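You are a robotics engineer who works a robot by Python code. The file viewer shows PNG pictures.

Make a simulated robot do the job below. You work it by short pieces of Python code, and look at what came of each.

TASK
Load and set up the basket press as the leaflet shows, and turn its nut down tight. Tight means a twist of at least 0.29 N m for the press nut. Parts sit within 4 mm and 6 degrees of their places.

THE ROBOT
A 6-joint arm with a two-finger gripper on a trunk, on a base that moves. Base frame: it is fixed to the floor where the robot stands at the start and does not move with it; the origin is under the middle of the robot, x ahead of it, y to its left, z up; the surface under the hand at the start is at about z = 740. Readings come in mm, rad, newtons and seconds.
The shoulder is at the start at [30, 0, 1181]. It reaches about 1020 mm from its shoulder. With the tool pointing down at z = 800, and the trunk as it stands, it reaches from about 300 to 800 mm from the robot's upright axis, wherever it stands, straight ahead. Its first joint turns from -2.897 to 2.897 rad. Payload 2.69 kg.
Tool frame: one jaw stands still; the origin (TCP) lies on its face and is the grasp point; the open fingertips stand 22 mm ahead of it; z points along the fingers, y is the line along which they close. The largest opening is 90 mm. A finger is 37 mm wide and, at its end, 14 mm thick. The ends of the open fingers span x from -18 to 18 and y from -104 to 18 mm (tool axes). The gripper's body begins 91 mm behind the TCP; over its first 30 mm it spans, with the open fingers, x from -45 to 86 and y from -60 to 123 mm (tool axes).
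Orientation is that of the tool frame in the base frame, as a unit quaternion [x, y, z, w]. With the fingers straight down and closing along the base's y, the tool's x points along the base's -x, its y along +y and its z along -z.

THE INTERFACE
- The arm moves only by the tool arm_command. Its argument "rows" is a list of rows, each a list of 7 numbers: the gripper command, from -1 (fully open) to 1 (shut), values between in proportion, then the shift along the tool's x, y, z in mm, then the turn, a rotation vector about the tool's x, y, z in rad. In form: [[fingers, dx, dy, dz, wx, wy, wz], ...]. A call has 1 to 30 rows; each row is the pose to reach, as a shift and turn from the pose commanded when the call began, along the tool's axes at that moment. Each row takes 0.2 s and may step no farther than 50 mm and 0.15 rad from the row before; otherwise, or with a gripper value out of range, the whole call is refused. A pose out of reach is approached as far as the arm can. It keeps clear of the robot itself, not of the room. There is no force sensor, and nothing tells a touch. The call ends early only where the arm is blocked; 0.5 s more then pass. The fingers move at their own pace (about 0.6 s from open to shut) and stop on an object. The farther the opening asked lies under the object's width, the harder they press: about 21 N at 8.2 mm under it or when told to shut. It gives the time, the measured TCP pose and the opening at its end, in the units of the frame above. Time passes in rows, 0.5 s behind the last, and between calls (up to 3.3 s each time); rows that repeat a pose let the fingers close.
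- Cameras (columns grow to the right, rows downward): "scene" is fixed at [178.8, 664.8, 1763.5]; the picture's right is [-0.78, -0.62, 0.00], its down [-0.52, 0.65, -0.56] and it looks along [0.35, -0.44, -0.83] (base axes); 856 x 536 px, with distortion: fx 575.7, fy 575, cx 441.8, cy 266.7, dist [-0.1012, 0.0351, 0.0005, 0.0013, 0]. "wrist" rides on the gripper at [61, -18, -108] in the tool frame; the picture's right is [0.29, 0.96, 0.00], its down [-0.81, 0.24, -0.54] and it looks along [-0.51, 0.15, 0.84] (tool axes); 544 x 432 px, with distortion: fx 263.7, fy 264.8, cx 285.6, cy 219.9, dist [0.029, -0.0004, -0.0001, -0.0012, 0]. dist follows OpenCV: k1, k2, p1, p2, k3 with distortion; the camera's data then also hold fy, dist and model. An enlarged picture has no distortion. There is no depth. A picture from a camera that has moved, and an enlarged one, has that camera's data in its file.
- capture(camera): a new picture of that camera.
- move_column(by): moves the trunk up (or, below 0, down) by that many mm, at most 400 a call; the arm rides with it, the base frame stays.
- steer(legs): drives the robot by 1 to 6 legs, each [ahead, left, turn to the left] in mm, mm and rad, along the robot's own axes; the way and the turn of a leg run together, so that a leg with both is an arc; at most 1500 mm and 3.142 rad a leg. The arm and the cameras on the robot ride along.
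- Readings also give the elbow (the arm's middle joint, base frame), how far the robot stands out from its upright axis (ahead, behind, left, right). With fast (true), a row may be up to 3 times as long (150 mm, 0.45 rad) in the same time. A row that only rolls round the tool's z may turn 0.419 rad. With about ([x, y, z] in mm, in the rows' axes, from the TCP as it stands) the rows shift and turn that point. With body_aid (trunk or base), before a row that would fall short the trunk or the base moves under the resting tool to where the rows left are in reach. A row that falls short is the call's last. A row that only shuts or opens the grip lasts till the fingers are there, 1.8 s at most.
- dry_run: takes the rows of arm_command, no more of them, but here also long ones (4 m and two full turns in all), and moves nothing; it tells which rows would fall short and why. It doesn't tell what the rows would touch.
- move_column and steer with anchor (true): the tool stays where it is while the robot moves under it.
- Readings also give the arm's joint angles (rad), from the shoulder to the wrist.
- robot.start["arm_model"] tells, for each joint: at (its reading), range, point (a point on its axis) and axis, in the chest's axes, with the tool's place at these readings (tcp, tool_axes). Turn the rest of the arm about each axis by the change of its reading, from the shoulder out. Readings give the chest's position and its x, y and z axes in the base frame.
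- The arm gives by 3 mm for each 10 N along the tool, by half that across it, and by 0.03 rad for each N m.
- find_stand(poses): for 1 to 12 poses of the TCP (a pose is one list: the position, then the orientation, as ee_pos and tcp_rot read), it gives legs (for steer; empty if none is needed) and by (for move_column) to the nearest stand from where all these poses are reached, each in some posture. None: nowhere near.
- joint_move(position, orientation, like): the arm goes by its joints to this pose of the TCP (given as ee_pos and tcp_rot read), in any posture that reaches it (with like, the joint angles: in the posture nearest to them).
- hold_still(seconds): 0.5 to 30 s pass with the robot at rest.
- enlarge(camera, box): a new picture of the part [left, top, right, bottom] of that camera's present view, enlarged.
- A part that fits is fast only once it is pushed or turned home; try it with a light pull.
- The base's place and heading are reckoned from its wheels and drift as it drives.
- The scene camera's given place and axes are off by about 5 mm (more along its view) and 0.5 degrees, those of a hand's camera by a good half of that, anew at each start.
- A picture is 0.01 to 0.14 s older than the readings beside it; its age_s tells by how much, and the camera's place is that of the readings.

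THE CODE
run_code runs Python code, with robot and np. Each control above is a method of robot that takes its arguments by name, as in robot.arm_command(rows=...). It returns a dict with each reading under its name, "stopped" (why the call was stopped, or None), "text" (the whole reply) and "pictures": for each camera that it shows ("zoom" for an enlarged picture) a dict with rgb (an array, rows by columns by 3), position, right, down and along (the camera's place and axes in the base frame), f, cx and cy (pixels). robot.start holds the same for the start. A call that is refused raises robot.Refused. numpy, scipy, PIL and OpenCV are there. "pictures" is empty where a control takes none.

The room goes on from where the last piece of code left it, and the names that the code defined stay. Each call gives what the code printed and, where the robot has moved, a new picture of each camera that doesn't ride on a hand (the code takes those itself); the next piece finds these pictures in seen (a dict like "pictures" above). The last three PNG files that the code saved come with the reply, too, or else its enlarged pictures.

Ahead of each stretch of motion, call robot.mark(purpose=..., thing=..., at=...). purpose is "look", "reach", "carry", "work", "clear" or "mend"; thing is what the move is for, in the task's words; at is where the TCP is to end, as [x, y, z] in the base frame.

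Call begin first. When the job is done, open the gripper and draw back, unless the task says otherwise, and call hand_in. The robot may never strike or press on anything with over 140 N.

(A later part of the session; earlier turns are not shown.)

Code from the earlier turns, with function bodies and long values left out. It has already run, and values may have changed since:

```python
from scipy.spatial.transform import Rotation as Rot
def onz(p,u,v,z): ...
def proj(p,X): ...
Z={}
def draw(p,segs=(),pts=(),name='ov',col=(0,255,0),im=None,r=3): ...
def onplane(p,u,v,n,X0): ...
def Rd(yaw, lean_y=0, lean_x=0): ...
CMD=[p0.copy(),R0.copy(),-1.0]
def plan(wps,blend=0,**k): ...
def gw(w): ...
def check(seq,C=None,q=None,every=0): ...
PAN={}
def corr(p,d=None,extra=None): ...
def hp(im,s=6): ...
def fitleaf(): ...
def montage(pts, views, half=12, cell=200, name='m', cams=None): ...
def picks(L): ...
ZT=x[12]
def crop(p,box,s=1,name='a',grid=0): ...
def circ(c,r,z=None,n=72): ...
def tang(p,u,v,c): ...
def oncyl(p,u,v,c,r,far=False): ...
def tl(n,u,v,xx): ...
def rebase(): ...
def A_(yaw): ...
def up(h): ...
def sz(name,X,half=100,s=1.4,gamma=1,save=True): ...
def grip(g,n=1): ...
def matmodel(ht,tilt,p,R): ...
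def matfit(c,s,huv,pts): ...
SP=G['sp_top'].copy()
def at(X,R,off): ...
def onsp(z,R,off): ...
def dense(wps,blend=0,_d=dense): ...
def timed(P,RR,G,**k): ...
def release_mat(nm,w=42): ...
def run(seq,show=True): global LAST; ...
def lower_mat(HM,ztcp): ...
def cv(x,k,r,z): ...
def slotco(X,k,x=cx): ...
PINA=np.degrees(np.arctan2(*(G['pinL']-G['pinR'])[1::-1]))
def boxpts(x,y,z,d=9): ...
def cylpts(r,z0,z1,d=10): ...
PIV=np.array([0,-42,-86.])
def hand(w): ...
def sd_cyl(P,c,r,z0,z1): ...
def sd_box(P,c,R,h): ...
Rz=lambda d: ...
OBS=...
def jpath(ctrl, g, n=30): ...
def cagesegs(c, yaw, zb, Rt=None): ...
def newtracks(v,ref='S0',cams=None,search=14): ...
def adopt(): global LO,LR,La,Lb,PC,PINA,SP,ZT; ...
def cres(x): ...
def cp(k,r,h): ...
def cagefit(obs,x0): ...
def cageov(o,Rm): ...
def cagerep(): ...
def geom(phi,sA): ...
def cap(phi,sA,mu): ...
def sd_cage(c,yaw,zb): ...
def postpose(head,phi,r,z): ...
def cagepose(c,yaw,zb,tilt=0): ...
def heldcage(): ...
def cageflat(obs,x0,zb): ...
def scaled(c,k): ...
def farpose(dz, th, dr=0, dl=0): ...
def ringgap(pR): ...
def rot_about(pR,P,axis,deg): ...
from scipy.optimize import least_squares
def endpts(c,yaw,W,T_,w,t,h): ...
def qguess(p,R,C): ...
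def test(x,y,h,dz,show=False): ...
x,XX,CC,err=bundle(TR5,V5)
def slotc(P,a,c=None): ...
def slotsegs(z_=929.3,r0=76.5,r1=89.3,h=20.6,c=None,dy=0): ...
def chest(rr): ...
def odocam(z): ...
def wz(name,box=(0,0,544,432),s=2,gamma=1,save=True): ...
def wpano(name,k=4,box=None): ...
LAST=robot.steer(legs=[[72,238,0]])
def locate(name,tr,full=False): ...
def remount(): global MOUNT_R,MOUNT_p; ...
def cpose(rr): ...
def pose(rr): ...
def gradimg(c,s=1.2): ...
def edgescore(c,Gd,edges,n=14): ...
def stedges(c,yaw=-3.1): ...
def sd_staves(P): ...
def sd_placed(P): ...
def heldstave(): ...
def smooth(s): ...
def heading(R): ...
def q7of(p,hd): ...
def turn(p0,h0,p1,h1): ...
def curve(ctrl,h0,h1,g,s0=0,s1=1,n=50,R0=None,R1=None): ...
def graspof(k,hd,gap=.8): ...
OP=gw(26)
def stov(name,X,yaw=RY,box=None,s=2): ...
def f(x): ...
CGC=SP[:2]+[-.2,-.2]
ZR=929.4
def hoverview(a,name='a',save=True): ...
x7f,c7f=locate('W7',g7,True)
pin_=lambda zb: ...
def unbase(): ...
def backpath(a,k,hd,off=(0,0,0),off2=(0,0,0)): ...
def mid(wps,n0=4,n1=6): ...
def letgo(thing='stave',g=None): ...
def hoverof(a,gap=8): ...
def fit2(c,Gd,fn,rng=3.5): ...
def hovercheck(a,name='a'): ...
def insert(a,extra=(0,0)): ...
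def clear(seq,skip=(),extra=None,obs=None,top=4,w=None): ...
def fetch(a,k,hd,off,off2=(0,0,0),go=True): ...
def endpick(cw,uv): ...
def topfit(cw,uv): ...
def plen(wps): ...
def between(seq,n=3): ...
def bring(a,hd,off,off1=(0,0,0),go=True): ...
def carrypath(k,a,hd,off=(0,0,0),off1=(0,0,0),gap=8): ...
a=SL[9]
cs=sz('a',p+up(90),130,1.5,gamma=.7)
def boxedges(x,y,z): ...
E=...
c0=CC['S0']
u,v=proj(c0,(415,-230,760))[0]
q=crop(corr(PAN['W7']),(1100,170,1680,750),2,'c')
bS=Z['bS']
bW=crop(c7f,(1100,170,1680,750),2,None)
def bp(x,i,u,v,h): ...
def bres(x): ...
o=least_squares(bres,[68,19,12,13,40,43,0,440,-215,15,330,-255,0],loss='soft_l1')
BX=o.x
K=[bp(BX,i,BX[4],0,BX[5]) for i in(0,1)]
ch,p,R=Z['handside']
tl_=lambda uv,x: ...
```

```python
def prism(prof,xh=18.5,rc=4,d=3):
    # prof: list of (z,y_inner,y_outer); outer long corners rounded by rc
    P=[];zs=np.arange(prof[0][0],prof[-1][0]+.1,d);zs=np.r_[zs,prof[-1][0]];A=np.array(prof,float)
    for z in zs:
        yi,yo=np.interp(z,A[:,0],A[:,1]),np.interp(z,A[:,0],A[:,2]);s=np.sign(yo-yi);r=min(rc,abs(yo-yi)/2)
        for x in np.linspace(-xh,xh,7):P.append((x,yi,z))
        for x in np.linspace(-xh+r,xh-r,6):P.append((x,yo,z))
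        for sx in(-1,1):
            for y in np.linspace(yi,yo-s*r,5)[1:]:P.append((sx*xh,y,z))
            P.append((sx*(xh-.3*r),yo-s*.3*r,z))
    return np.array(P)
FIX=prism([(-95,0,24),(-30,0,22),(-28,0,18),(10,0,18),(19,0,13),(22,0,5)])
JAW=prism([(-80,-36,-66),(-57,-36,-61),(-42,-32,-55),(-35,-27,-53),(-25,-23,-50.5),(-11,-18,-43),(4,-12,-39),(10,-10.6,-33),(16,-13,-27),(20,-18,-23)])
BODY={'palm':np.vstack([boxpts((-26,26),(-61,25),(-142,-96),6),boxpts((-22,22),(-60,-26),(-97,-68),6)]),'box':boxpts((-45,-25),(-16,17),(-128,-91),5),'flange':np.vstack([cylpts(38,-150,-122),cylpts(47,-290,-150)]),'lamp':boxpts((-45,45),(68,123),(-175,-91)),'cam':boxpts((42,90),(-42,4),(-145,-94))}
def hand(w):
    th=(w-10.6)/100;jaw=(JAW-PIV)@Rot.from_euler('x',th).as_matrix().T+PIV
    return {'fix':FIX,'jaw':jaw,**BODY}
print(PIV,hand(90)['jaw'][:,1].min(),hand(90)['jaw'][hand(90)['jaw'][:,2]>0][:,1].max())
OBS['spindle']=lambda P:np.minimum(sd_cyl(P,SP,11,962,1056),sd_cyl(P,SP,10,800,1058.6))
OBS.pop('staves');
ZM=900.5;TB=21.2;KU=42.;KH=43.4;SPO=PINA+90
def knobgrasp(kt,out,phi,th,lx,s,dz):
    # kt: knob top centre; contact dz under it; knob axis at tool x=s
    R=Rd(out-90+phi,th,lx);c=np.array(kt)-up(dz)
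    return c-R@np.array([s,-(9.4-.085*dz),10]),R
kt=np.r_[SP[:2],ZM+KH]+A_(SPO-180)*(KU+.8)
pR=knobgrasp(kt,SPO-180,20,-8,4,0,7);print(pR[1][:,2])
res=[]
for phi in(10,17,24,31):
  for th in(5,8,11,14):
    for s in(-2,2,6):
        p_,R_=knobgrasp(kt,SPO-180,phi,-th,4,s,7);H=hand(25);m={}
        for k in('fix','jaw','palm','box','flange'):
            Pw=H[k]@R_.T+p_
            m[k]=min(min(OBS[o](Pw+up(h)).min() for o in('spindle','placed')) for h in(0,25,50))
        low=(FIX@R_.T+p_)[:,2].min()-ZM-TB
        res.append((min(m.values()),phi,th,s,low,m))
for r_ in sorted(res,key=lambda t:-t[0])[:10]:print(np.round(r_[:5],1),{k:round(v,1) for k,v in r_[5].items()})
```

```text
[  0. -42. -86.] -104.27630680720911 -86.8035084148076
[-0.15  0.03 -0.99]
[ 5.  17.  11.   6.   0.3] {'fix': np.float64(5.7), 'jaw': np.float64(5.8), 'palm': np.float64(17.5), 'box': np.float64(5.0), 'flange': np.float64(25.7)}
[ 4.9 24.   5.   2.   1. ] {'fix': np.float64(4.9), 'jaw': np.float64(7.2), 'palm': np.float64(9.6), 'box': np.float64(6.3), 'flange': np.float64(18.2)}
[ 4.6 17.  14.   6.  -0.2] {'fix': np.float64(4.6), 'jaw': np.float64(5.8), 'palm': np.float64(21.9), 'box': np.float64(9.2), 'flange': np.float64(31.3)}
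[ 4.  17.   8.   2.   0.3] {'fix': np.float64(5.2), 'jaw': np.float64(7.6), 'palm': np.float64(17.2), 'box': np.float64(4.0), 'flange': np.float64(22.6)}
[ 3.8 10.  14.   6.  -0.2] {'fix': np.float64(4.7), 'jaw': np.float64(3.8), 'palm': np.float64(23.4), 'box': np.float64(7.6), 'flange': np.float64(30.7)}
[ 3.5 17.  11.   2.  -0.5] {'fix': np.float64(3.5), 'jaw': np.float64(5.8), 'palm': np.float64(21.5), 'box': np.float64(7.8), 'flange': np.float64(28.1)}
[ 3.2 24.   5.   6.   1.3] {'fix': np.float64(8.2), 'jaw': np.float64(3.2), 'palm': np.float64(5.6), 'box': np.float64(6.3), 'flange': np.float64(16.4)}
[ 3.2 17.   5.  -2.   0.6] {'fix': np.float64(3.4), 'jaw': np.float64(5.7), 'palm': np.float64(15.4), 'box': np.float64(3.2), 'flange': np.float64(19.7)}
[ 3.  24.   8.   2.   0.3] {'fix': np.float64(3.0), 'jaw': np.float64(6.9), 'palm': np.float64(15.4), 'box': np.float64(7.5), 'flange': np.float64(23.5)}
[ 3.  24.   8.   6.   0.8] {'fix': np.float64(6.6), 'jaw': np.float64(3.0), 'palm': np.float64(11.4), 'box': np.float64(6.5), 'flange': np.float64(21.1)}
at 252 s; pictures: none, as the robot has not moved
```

```python
GP=dict(phi=21,th=-8,lx=4,s=3.5,dz=6.3)
def kg(kt,out):return knobgrasp(kt,out,GP['phi'],GP['th'],GP['lx'],GP['s'],GP['dz'])
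p_,R_=kg(kt,SPO-180)
clear([(p_+up(h),R_,gw(24)) for h in(0,15,30,50)],top=6);print('tip over board',(FIX@R_.T+p_)[:,2].min()-ZM-TB,(hand(17)['jaw']@R_.T+p_)[:,2].min()-ZM-TB)
BRD={0:dict(k=K[0],out=BX[9]),1:dict(k=K[1],out=BX[12])}
HOFF=np.array([1.2,0,0])   # hand frame less map, near the press
g,Rg=kg(BRD[0]['k']+HOFF,BRD[0]['out']);hd=BRD[0]['out']-90+GP['phi'];pre=g-Rg[:,2]*40+Rg[:,1]*3
OB=gw(32);p0=CMD[0];p1=p0+up(36)+A_(a)*3
wps=[(p0+up(6)+A_(a)*2,Rd(a),OP),(p1,Rd(a),OP)]+curve([p1,p1+up(50)+[0,-30,0],[450,-190,1010],pre-Rg[:,2]*70,pre],a,hd,OB,0,.93,R1=Rg,n=70)
seq=plan(wps,w=.147);check(seq);clear(between(seq)[3:],top=5)
print(np.array([np.r_[s[0],heading(s[1])] for s in seq[::3]]).round())
```

```text
clearance [(('box', 'spindle'), 5.4, 0), (('fix', 'placed'), 5.5, 0), (('jaw', 'spindle'), 6.4, 2), (('fix', 'cage'), 9.9, 0), (('jaw', 'placed'), 11.7, 0), (('palm', 'spindle'), 14.7, 0)]
tip over board 1.1565951082011914 3.734668053901192
n 36 ik err 0.0000 max dq [0.03 0.06 0.04 0.03 0.07 0.17] qmin [ 0.64  0.34  1.49 -0.23  0.44 -2.78] qmax [0.83 1.05 2.29 0.07 0.73 1.93] end [ 0.81  1.05  1.49 -0.19  0.71  1.93]
clearance [(('fix', 'placed'), 2.8, 0), (('jaw', 'spindle'), 13.9, 0), (('jaw', 'placed'), 16.7, 0), (('palm', 'spindle'), 20.5, 0), (('fix', 'cage'), 34.5, 0)]
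[[ 420.    1.  977. -147.]
 [ 423.  -26. 1019. -165.]
 [ 429.  -59. 1020.  170.]
 [ 436.  -85. 1013.  145.]
 [ 443. -108. 1004.  120.]
 [ 449. -128.  993.   95.]
 [ 456. -147.  979.   70.]
 [ 463. -163.  963.   45.]
 [ 470. -178.  945.   20.]
 [ 478. -192.  923.   -5.]
 [ 485. -204.  896.  -30.]
 [ 491. -213.  857.  -55.]]
at 252 s; pictures: none, as the robot has not moved
```

```python
cut=2+19
s1=[(CMD[0],CMD[1],OP)]+plan(wps[:cut],w=.147)
keep=list(CMD);CMD[:]=list(wps[cut-1]);s2=plan(wps[cut:],w=.147,acc=26);CMD[:]=keep
print(len(s1),len(s2),s1[-1][0],heading(s1[-1][1]))
assert len(s2)<=30
robot.mark(purpose='clear',thing='stave',at=list(s1[-1][0]));rr=run(s1)
robot.mark(purpose='reach',thing='half board',at=list(g));rr=run(s2)
def boardsegs(o,out,Rt=None):
    # o: middle of the seam on the board's underside
    Rm=Rz(out) if Rt is None else Rt;t=np.linspace(-np.pi/2+.015,np.pi/2-.015,40);rim=np.c_[-1.06+69.53*np.cos(t),69.53*np.sin(t),np.full(40,TB)]
    top=np.vstack([rim,[[0,13.4,TB],[11.5,13.4,TB],[11.5,-13.4,TB],[0,-13.4,TB]],rim[:1]])
    return [S@Rm.T+o for S in(top,circ(np.array([41,0,KH]),7.9),circ(np.array([41,0,KH-1.8]),9.4))]
cw=wz('a',(90,0,490,300),2,gamma=.8,save=False);ob=lambda i:np.r_[BX[7+3*i:9+3*i],ZT]
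draw(cw,boardsegs(ob(0)+HOFF,BX[9]),name='a')
```

```text
11 28 [ 432.02  -70.7  1017.52] 159.602052630271
t 255.2 n 11 pos [ 433.32  -69.72 1016.74] err [ 1.3   0.98 -0.78] [ 4.  1. -3.] cum [ 1.3   0.98 -0.78] [ 4.  1. -3.] grip 31.9 q [ 0.77  0.41  2.1   0.06  0.63 -2.03]
t 261.2 n 28 pos [ 490.54 -215.81  825.27] err [ 0.11  0.04 -0.37] [-1.  0. -2.] cum [ 0.11  0.04 -0.37] [-1.  0. -2.] grip 31.9 q [ 0.82  1.05  1.49 -0.19  0.7   1.93]
at 261 s; pictures: scene, a.png
```

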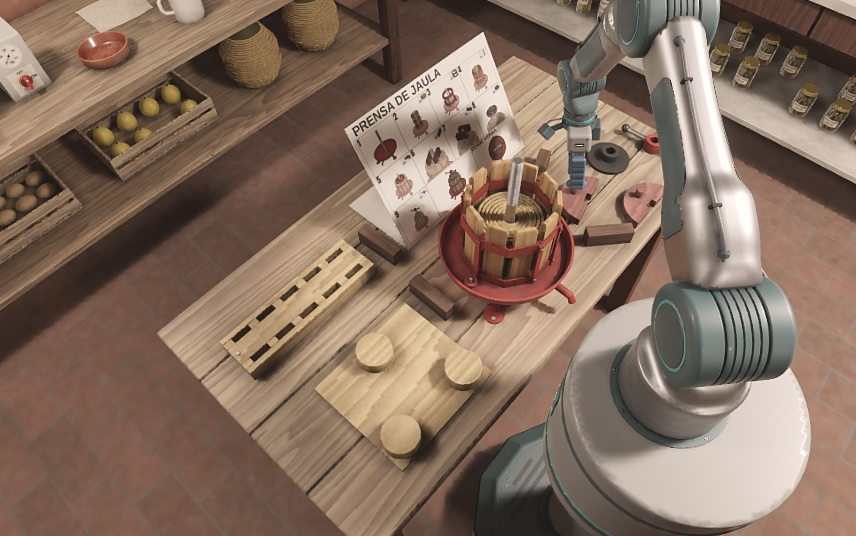

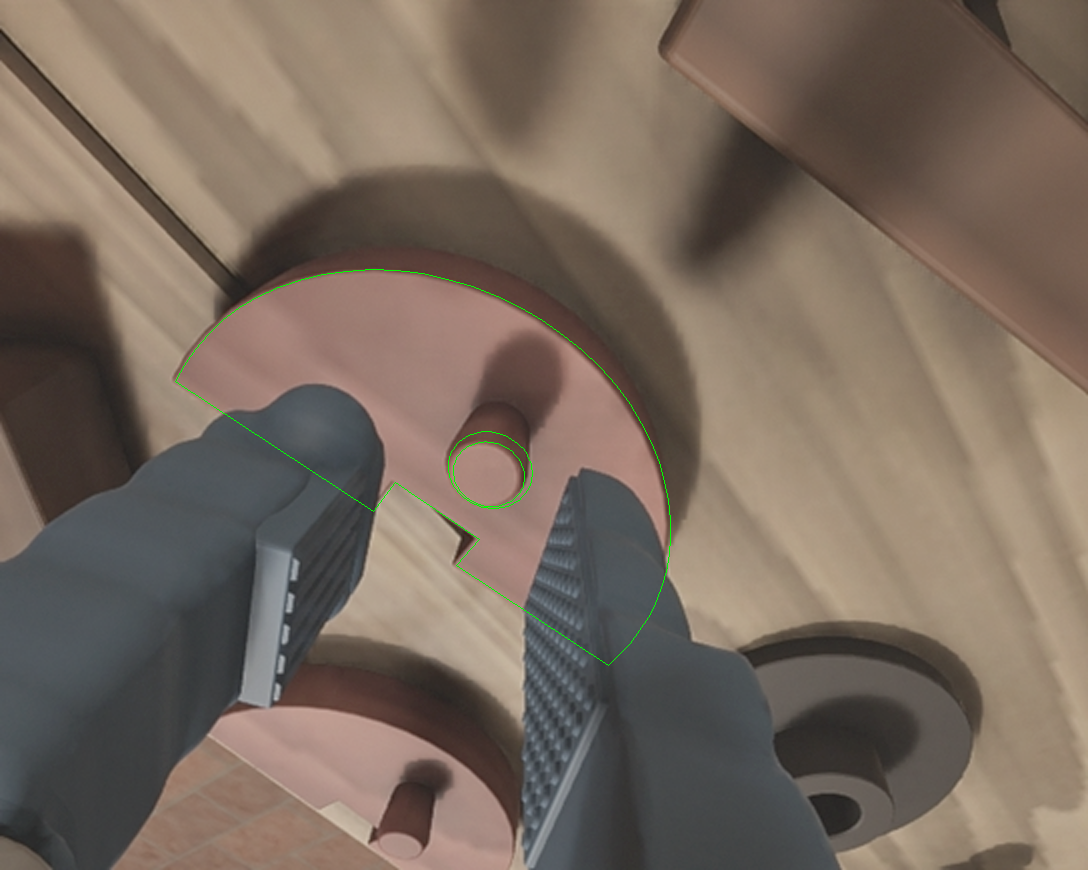

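```python
g2=g+Rg[:,1]*.8
seq=plan([(g-Rg[:,2]*14+Rg[:,1]*2.5,Rg,OB),(g2,Rg,OB)],vend=9,dslow=9)+[(g2,Rg,1)]
rr=run(seq)
cw=wz('a',(90,0,490,300),2,gamma=.8,save=False);draw(cw,boardsegs(ob(0)+HOFF,BX[9]),name='a')
cs=sz('b',g,60,1.4,gamma=.7)
```

```text
t 262.9 n 5 pos [ 484.24 -214.41  787.82] err [1.14 0.12 1.54] [-1. -3. -1.] cum [1.14 0.12 1.54] [-1. -3. -1.] grip 17.2 q [ 0.82  1.12  1.48 -0.2   0.65  1.93]
at 263 s; pictures: scene, a.png, b.png
```

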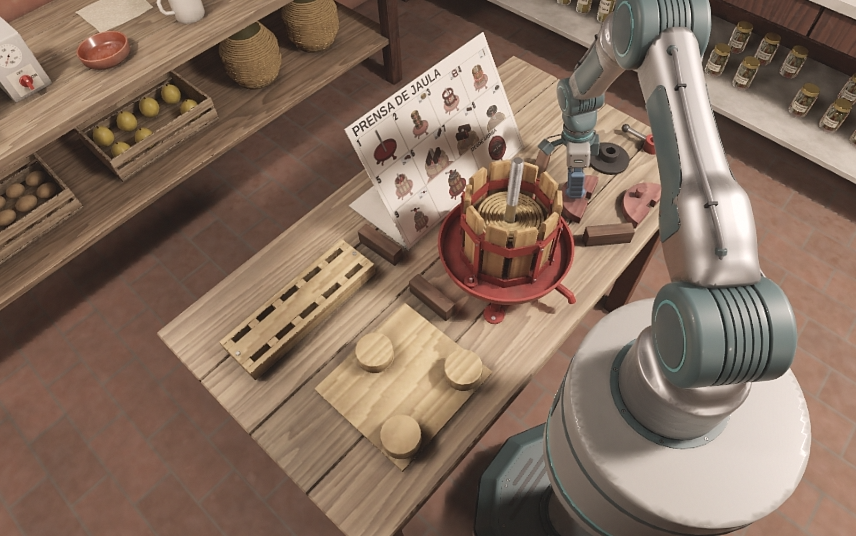

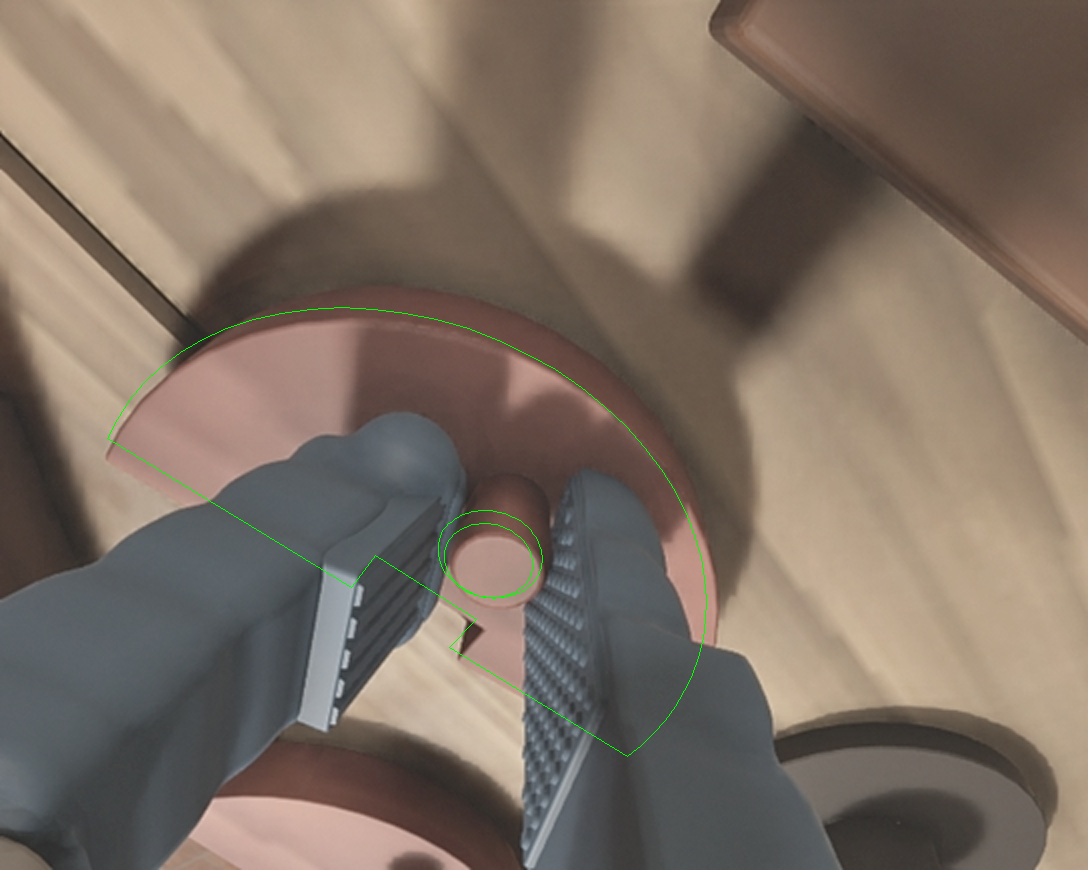

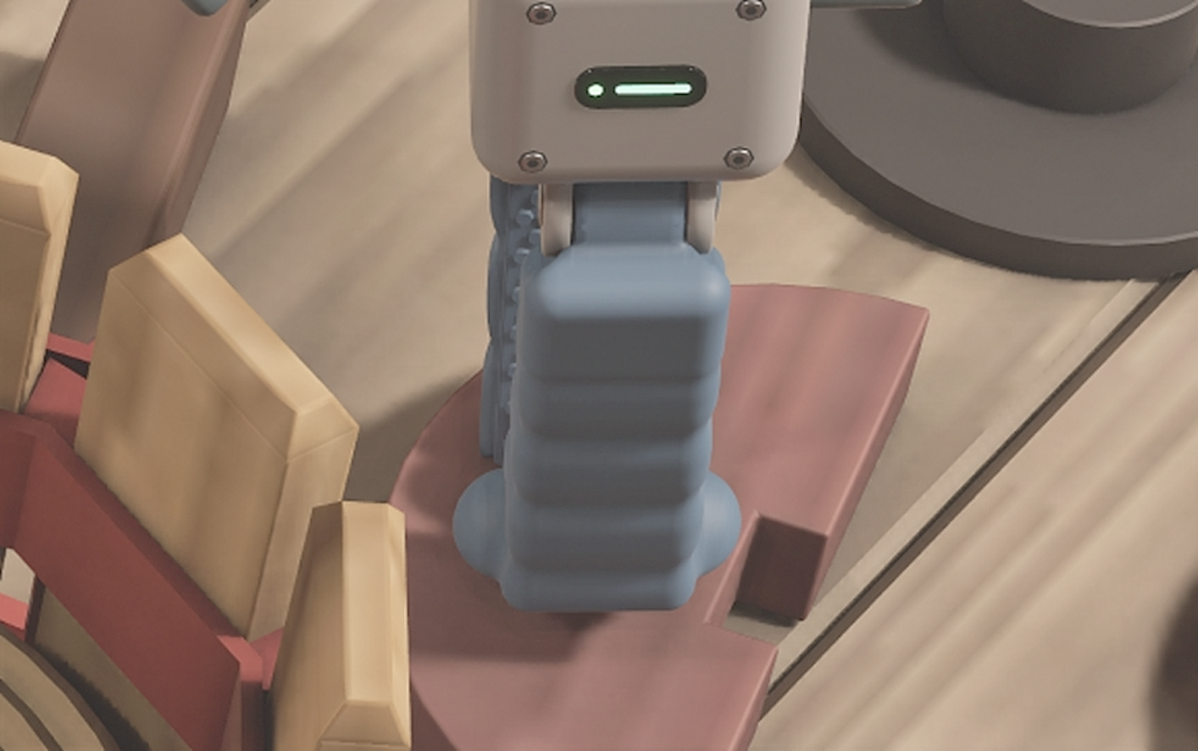

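```python
def boardfit(cw,pts,rim,x0,pri=None):
    # board pose in the tool frame: x0=(o,Rm). pts: {(u,v,h):uv}; rim: pixels on the top rim
    p,R=cw['tcp']
    def P(x):return p+R@(x0[0]+x[:3]),R@x0[1]@Rot.from_rotvec(x[3:]).as_matrix()
    def f(x):
        o,Rm=P(x);r=[proj(cw,o+Rm@np.array(k,float))[0]-uv for k,uv in pts.items()]
        for uv in rim:
            X=Rm.T@(onplane(cw,*uv,Rm[:,2],o+Rm[:,2]*TB)-o);r.append([(np.hypot(X[0]+1.06,X[1])-69.53)*4])
        r.append(x/np.array(pri or[3,3,1.5,.05,.05,.1]));return np.concatenate(r)
    s=least_squares(f,np.zeros(6),x_scale=[1,1,1,.01,.01,.01]);o,Rm=P(s.x);print('fit',s.x[:3],np.degrees(s.x[3:]),'res',np.abs(s.fun[:-6]).max().round(1))
    print('world',o,'out',np.degrees(np.arctan2(Rm[1,0],Rm[0,0])).round(2),'tilt',np.degrees(Rm[2,:2]))
    return R.T@(o-p),R.T@Rm
p,R=pose(LAST);HB0=(R.T@(ob(0)+HOFF-p),R.T@Rz(BX[9]))
HB_=boardfit(cw,{(0,69.5,TB):(107,458),(0,-13.4,TB):(458,658),(11.5,-13.4,TB):(483,629),(41,0,KH):(492,566)},[(150,396),(230,337),(340,318),(440,329),(540,366),(620,425),(690,515),(717,600)],HB0)
def boardcloud(HB):
    t=np.linspace(-np.pi/2,np.pi/2,50);e=np.vstack([np.c_[-1.06+69.53*np.cos(t),69.53*np.sin(t)],np.c_[np.zeros(16),np.linspace(13.4,69,16)],np.c_[np.zeros(16),-np.linspace(13.4,69,16)],np.c_[np.full(7,11.5),np.linspace(-13.4,13.4,7)],[[4,13.4],[8,13.4],[4,-13.4],[8,-13.4]]])
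    return np.vstack([np.c_[e,np.full(len(e),h)] for h in(0,10,TB)])@HB[1].T+HB[0]
def boardat(out,u,zb,HB,v=0):
    Rm=Rz(out);R=Rm@HB[1].T;return np.r_[SP[:2],zb]+HOFF+A_(out)*(1.06+u)+A_(out+90)*v-R@HB[0],R
OUT=SPO-180
hv,Rv=boardat(OUT,18,984,HB_);p0=CMD[0];p1=p0+up(25)
wps=[(p1,CMD[1],1)]+curve([p1,p1+up(230)+[10,-10,0],[590,-150,1060],hv+A_(OUT)*40+up(12)+[0,-15,0],hv],heading(CMD[1]),heading(Rv),1,.1,.8,R0=CMD[1],R1=Rv)
seq=plan(wps,v=42,vstart=14,dstart=10);check(seq);clear(between(seq)[6:],extra=boardcloud(HB_),top=6)
```

```text
fit [-1.37  1.82 -2.77] [-0.25  1.21  2.11] res 2.3
world [ 439.4  -214.52  742.3 ] out 12.91 tilt [-1.21 -0.23]
n 14 ik err 0.0000 max dq [0.06 0.07 0.07 0.02 0.07 0.09] qmin [ 0.4   0.54  1.48 -0.2   0.66  1.92] qmax [ 0.82  1.1   1.84 -0.03  1.03  2.49] end [ 0.4   0.54  1.84 -0.03  0.89  2.49]
clearance [(('held', 'placed'), 13.2, 35), (('held', 'spindle'), 13.3, 35), (('jaw', 'spindle'), 24.8, 35), (('fix', 'spindle'), 34.5, 35), (('fix', 'placed'), 35.5, 35), (('jaw', 'placed'), 38.5, 35)]
at 263 s; pictures: none, as the robot has not moved
```

```python
robot.mark(purpose='carry',thing='half board',at=list(boardat(OUT,.7,ZM,HB_)[0]))
rr=run(seq)
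def heldboard(HB):
    p,R=pose(LAST);return boardsegs(p+R@HB[0],0,R@HB[1])
cw=wz('a',(90,0,490,300),2,gamma=.8,save=False);draw(cw,heldboard(HB_),name='a')
cs=sz('b',np.r_[SP[:2],1000]+[30,0,0],75,1.4,gamma=.8,save=False);draw(cs,heldboard(HB_),name='b')
```

```text
t 266.0 n 14 pos [ 560.06   36.34 1031.19] err [0.38 0.43 0.79] [ 2. -3. -4.] cum [0.38 0.43 0.79] [ 2. -3. -4.] grip 17.2 q [ 0.41  0.53  1.84 -0.02  0.89  2.48]
at 266 s; pictures: scene, a.png, b.png
```

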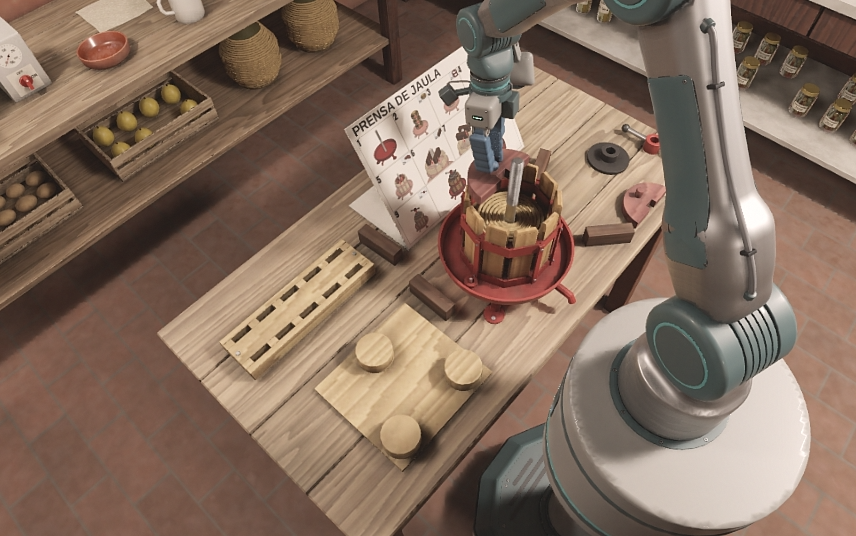

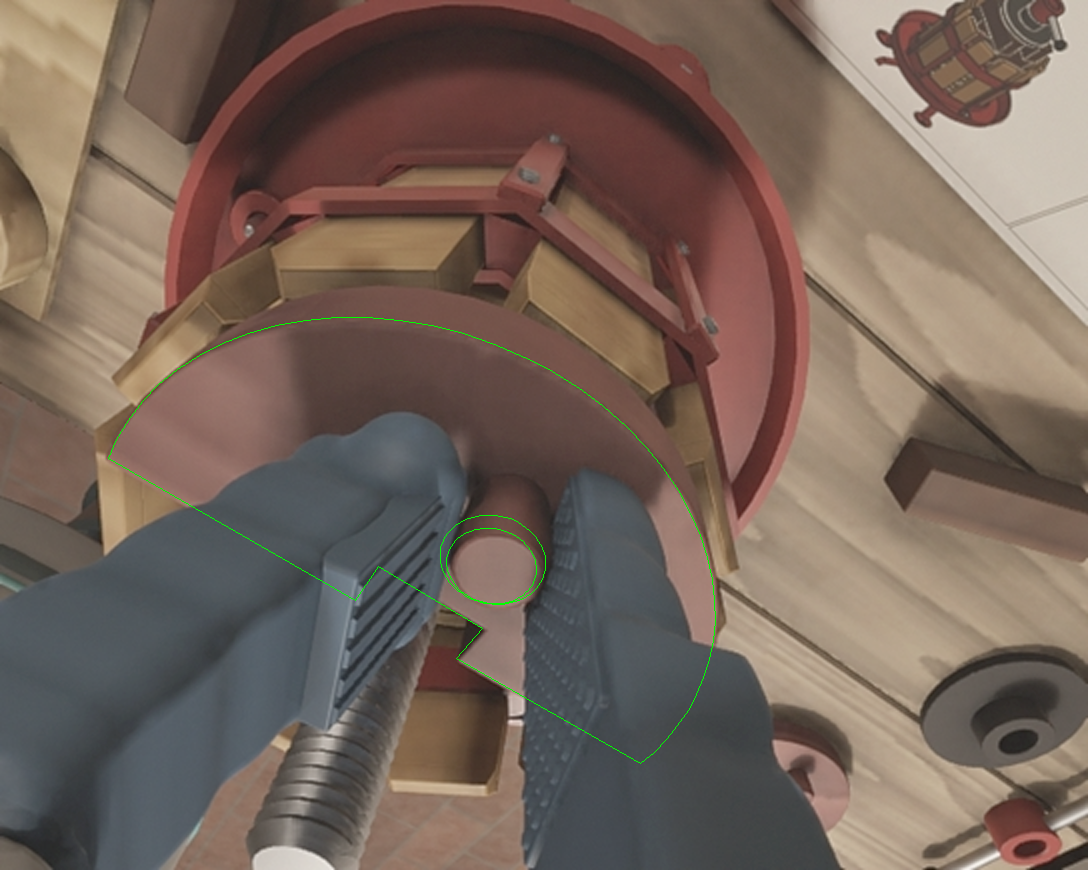

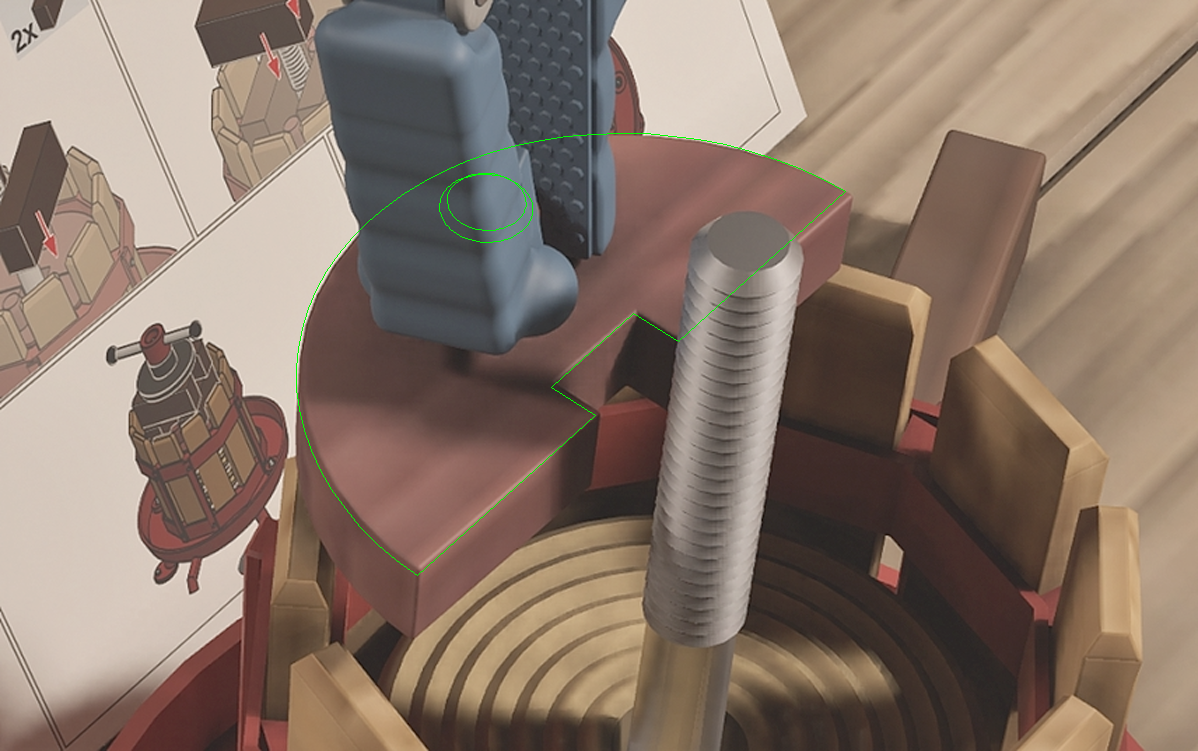

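```python
def BA(u,zb,v=0):return boardat(OUT,u,zb,HB_,v)+(1,)
wps=[BA(.3,981),BA(.3,934)]
seq=plan(wps,blend=7,v=22,acc=10);clear(between(seq),extra=boardcloud(HB_),top=6)
rr=run(seq)
cw=wz('a',(90,0,490,300),2,gamma=.8,save=False);draw(cw,heldboard(HB_)+[np.array([np.r_[CGC,ZR]+HOFF+A_(PINA+36*k)*77 for k in range(11)])],name='a')
cs=sz('b',np.r_[SP[:2],970]+[10,0,0],75,1.4,gamma=.8,save=False);draw(cs,heldboard(HB_),name='b')
```

```text
clearance [(('held', 'spindle'), 2.6, 8), (('held', 'cage'), 5.1, 14), (('held', 'placed'), 5.5, 6), (('jaw', 'spindle'), 8.1, 8), (('fix', 'placed'), 10.3, 14), (('palm', 'spindle'), 15.0, 13)]
t 267.5 n 5 pos [541.17  37.78 978.42] err [-0.84  0.87 -1.98] [ 4. -2. -1.] cum [-0.84  0.87 -1.98] [ 4. -2. -1.] grip 17.2 q [ 0.42  0.59  1.93 -0.03  0.76  2.48]
at 267 s; pictures: scene, a.png, b.png
```

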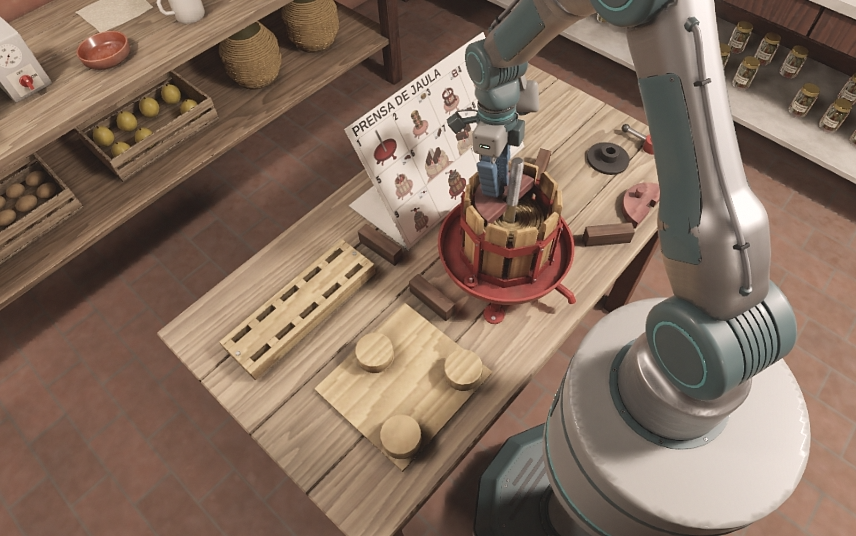

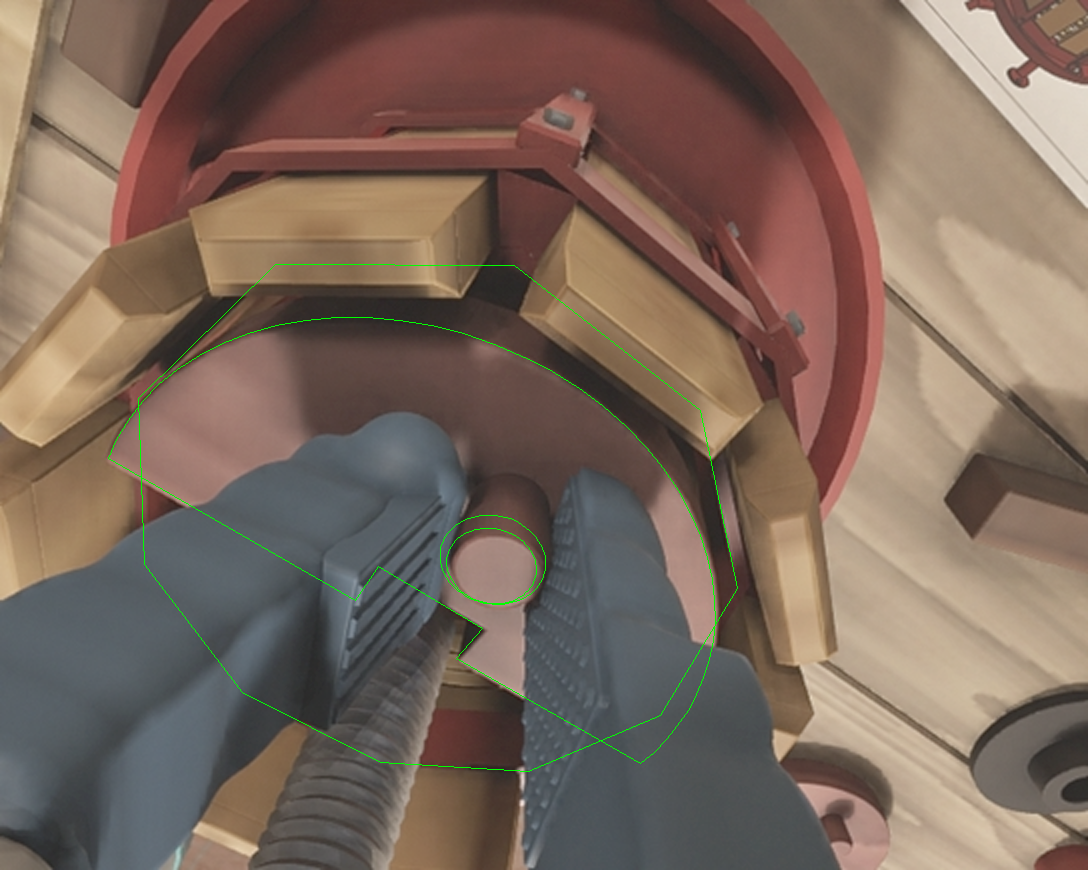

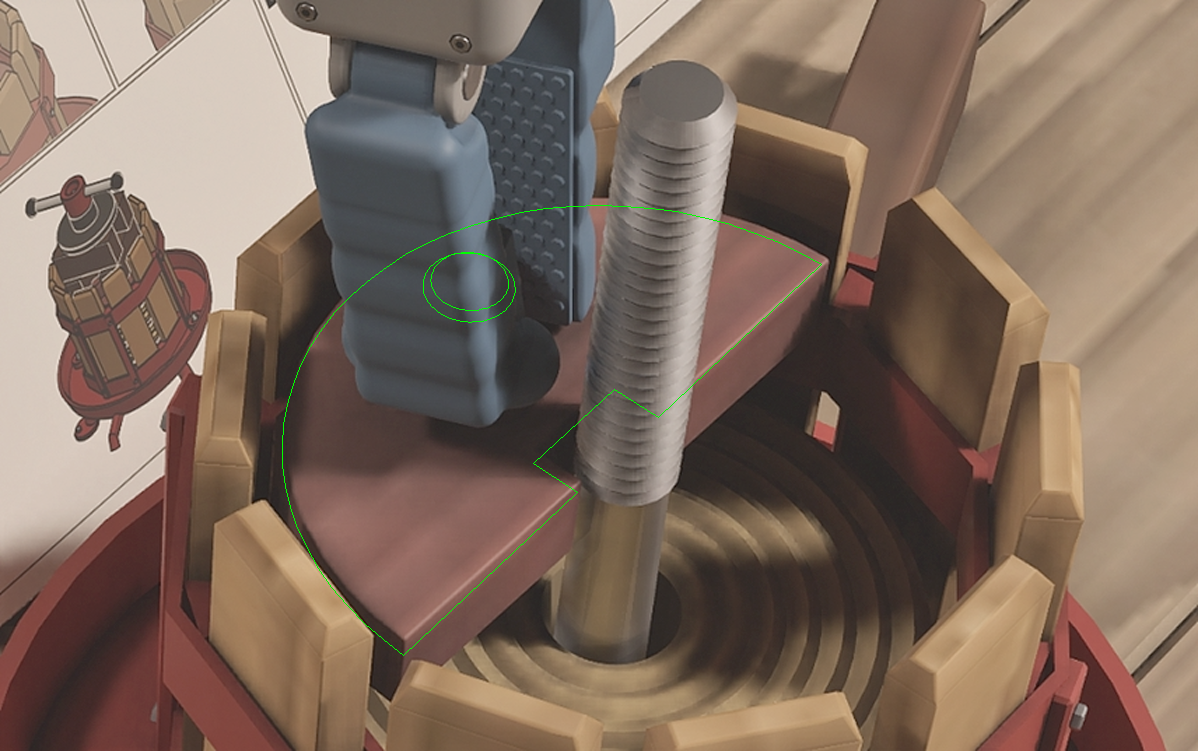

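```python
for z_ in(954,955.2,956.5):print([slotc(onz(cs,*uv,z_),OUT) for uv in[(404,643),(828,260),(579,484)]])
print([slotc(onz(cw,*uv,970.8),OUT) for uv in[(211,296),(461,297)]])
clear([BA(.3,z_) for z_ in(925,915,905,900)],extra=boardcloud(HB_),top=7)
```

```text
[array([  3.5,  68.5, 954. ]), array([  0.9, -69.5, 954. ]), array([  2.6,  13.1, 954. ])]
[array([  3. ,  69.3, 955.2]), array([  0.4, -68.5, 955.2]), array([  2.1,  14. , 955.2])]
[array([  2.4,  70.1, 956.5]), array([ -0.2, -67.4, 956.5]), array([  1.5,  14.9, 956.5])]
[array([ 53.9,  59.1, 970.8]), array([ 76.1,  28.8, 970.8])]
clearance [(('held', 'mats'), -1.0, 3), (('held', 'cage'), 2.5, 0), (('held', 'spindle'), 3.6, 0), (('box', 'spindle'), 4.1, 2), (('fix', 'placed'), 5.2, 3), (('held', 'placed'), 5.6, 0), (('fix', 'cage'), 8.6, 3)]
at 267 s; pictures: none, as the robot has not moved
```

```python
def BA(u,zb,v=0,dy=0):return boardat(OUT+dy,u,zb,HB_,v)+(1,)
seq=[BA(.3,928,0,.5),BA(.3,918,0,.9),BA(.3,908,0,.9),BA(.3,902,0,.9),BA(.3,899.5,0,.9)]
rr=run(seq);print(LAST['chest axes'])
cw=wz('a',(90,0,490,300),2,gamma=.8,save=False);draw(cw,heldboard(HB_),name='a')
cs=sz('b',np.r_[SP[:2],970]+[10,0,0],85,1.4,gamma=.7,save=False);draw(cs,boardsegs(np.r_[SP[:2],ZM]+A_(OUT)*1.06,OUT)[:1],name='b')
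```

```text
t 268.6 n 5 pos [541.38  38.41 948.03] err [-0.82  0.81  2.12] [ 0. -4. -6.] cum [-0.82  0.81  2.12] [ 0. -4. -6.] grip 17.2 q [ 0.42  0.65  1.93 -0.04  0.69  2.47]
[[1.0, -0.0024, -0.0028], [0.0024, 1.0, 0.001], [0.0028, -0.001, 1.0]]
at 269 s; pictures: scene, a.png, b.png
```

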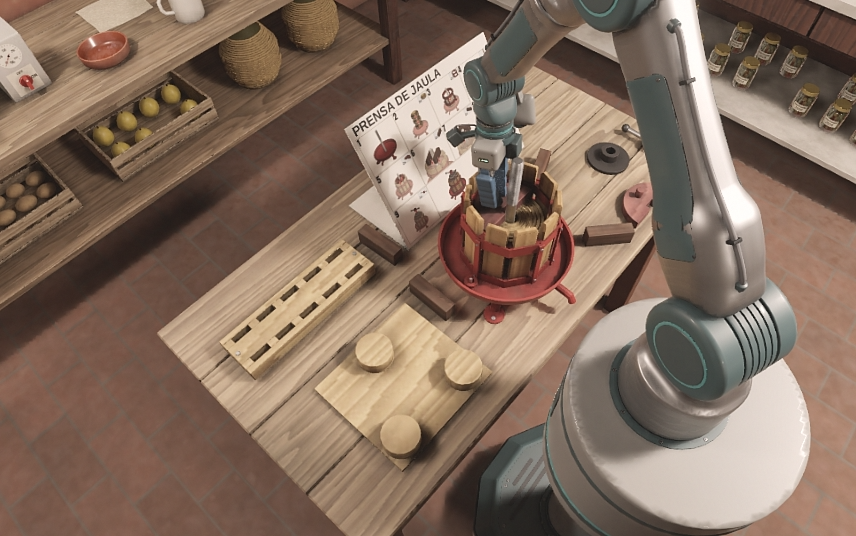

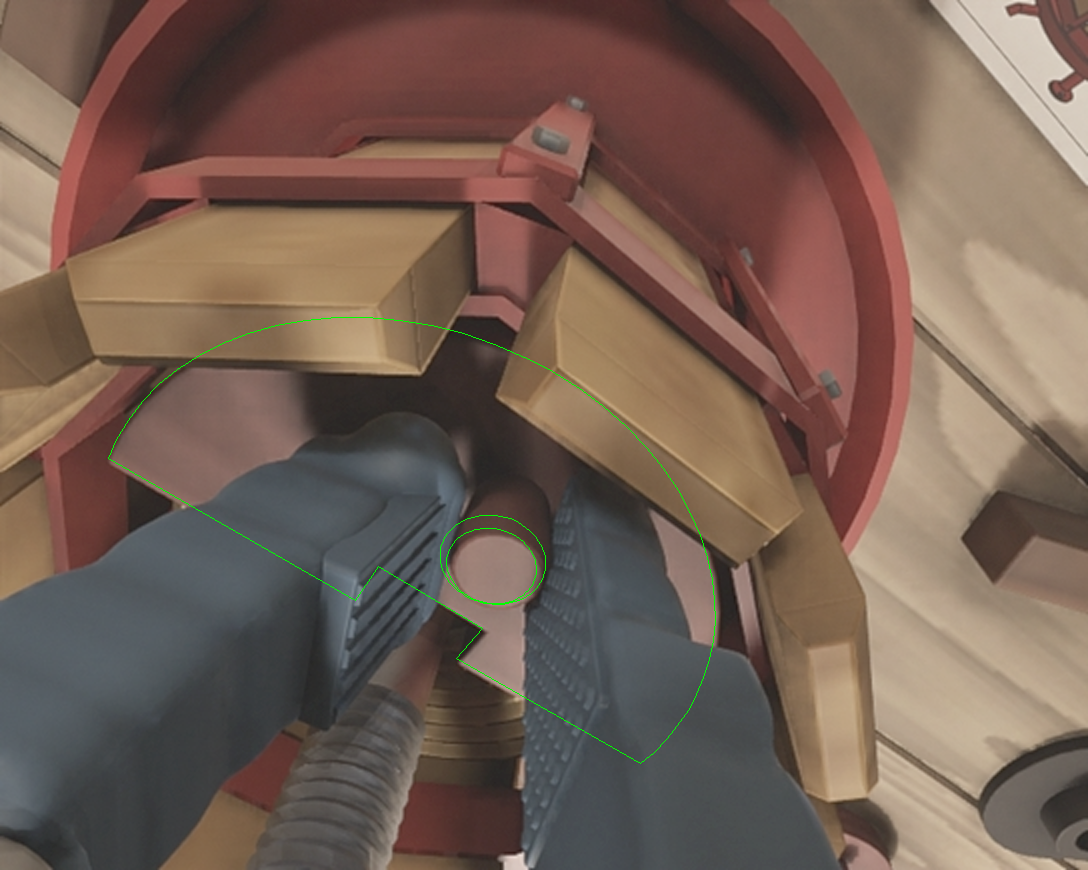

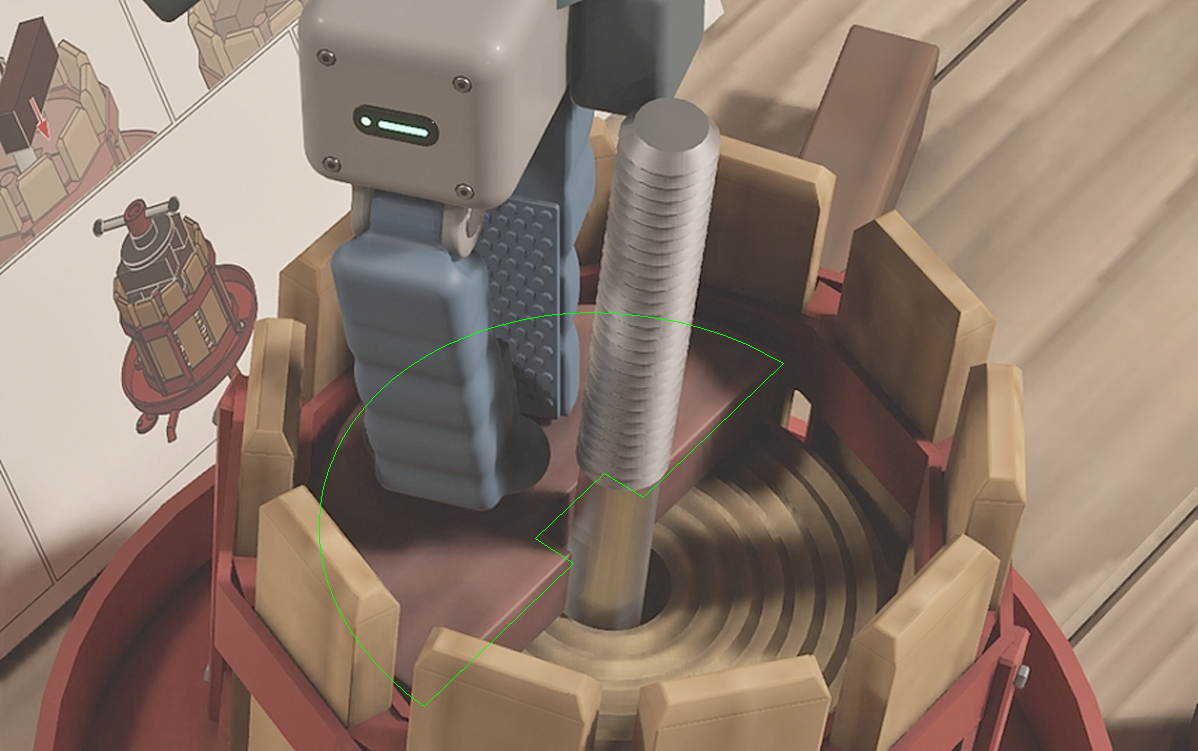

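```python
def sd_knob(kt):return lambda P:sd_cyl(P,kt,9.4,kt[2]-12,kt[2])
KN=[np.r_[SP[:2],ZM+KH+1]+A_(OUT)*42.5]
g,Rg=kg(BRD[1]['k']+HOFF*.6-up(.6),BRD[1]['out']);pre=g-Rg[:,2]*40+Rg[:,1]*3
p0,R0=CMD[0].copy(),CMD[1].copy();O24=gw(24.5);ey=R0[:,1]*[1,1,0]
p1=p0+up(22)+ey*3;p2=p0+up(52)+ey*2+A_(OUT)*3
w1=[(p0+up(4)+ey*2,R0,O24),(p1,R0,O24),(p2,R0,O24)]
w2=curve([p2,p2+up(45)+[22,-30,0],[520,-200,1030],pre-Rg[:,2]*110,pre],heading(R0),heading(Rg),OB,.15,.9,R0=R0,R1=Rg)
seq=plan(w1+w2,vstart=10,dstart=15);check(seq);clear(between(seq),top=6)
print(np.array([s[0] for s in seq]).round())
```

```text
n 15 ik err 0.0000 max dq [0.08 0.07 0.07 0.02 0.08 0.07] qmin [ 0.42  0.57  1.47 -0.19  0.71  1.91] qmax [ 1.07  1.06  1.92 -0.04  0.92  2.47] end [ 1.07  1.06  1.47 -0.19  0.71  1.91]
clearance [(('box', 'spindle'), 4.8, 0), (('fix', 'placed'), 5.6, 0), (('jaw', 'spindle'), 8.1, 10), (('fix', 'cage'), 8.7, 0), (('jaw', 'placed'), 10.5, 0), (('palm', 'spindle'), 14.1, 2)]
[[ 543.   35.  954.]
 [ 543.   35.  965.]
 [ 545.   35.  990.]
 [ 550.    7. 1015.]
 [ 543.  -38. 1020.]
 [ 529.  -81. 1017.]
 [ 511. -123. 1009.]
 [ 491. -162.  996.]
 [ 469. -198.  979.]
 [ 445. -231.  958.]
 [ 420. -260.  933.]
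 [ 395. -283.  902.]
 [ 375. -298.  865.]
 [ 365. -303.  837.]
 [ 362. -303.  825.]]
at 269 s; pictures: none, as the robot has not moved
```

```python
p2=p0+up(60)+ey*2+A_(OUT)*3
w1=[(p0+up(4)+ey*2,R0,O24),(p1,R0,O24),(p2,R0,O24)]
w2=curve([p2,p2+up(40)+[20,-25,0],[520,-200,1030],pre-Rg[:,2]*110,pre],heading(R0),heading(Rg),OB,.15,.9,R0=R0,R1=Rg)
w2=[(w[0],w[1],O24 if i<10 else OB) for i,w in enumerate(w2)]
seq=plan(w1+w2,vstart=10,dstart=15)
letgo('half board',O24)
robot.mark(purpose='reach',thing='half board',at=list(g));rr=run(seq)
cw=wz('a',(90,0,490,300),2,gamma=.8,save=False);draw(cw,boardsegs(ob(1)+HOFF*.6,BX[12]),name='a')
cs=sz('b',np.r_[SP[:2],940],70,1.4,gamma=.7,save=False);draw(cs,boardsegs(np.r_[SP[:2],ZM]+A_(OUT)*1.06,OUT),name='b')
```

```text
t 269.4 n 1 pos [542.61  37.6  947.6 ] err [ 0.42 -0.    1.7 ] [ 1. -3.  2.] cum [ 0.42 -0.    1.7 ] [ 1. -3.  2.] grip 24.4 q [ 0.42  0.65  1.93 -0.04  0.69  2.47]
t 273.1 n 16 pos [ 359.06 -304.37  825.85] err [-3.33 -1.2   0.81] [ 1. -3. -4.] cum [-3.33 -1.2   0.81] [ 1. -3. -4.] grip 32.4 q [ 1.08  1.05  1.48 -0.18  0.71  1.9 ]
at 273 s; pictures: scene, a.png, b.png
```

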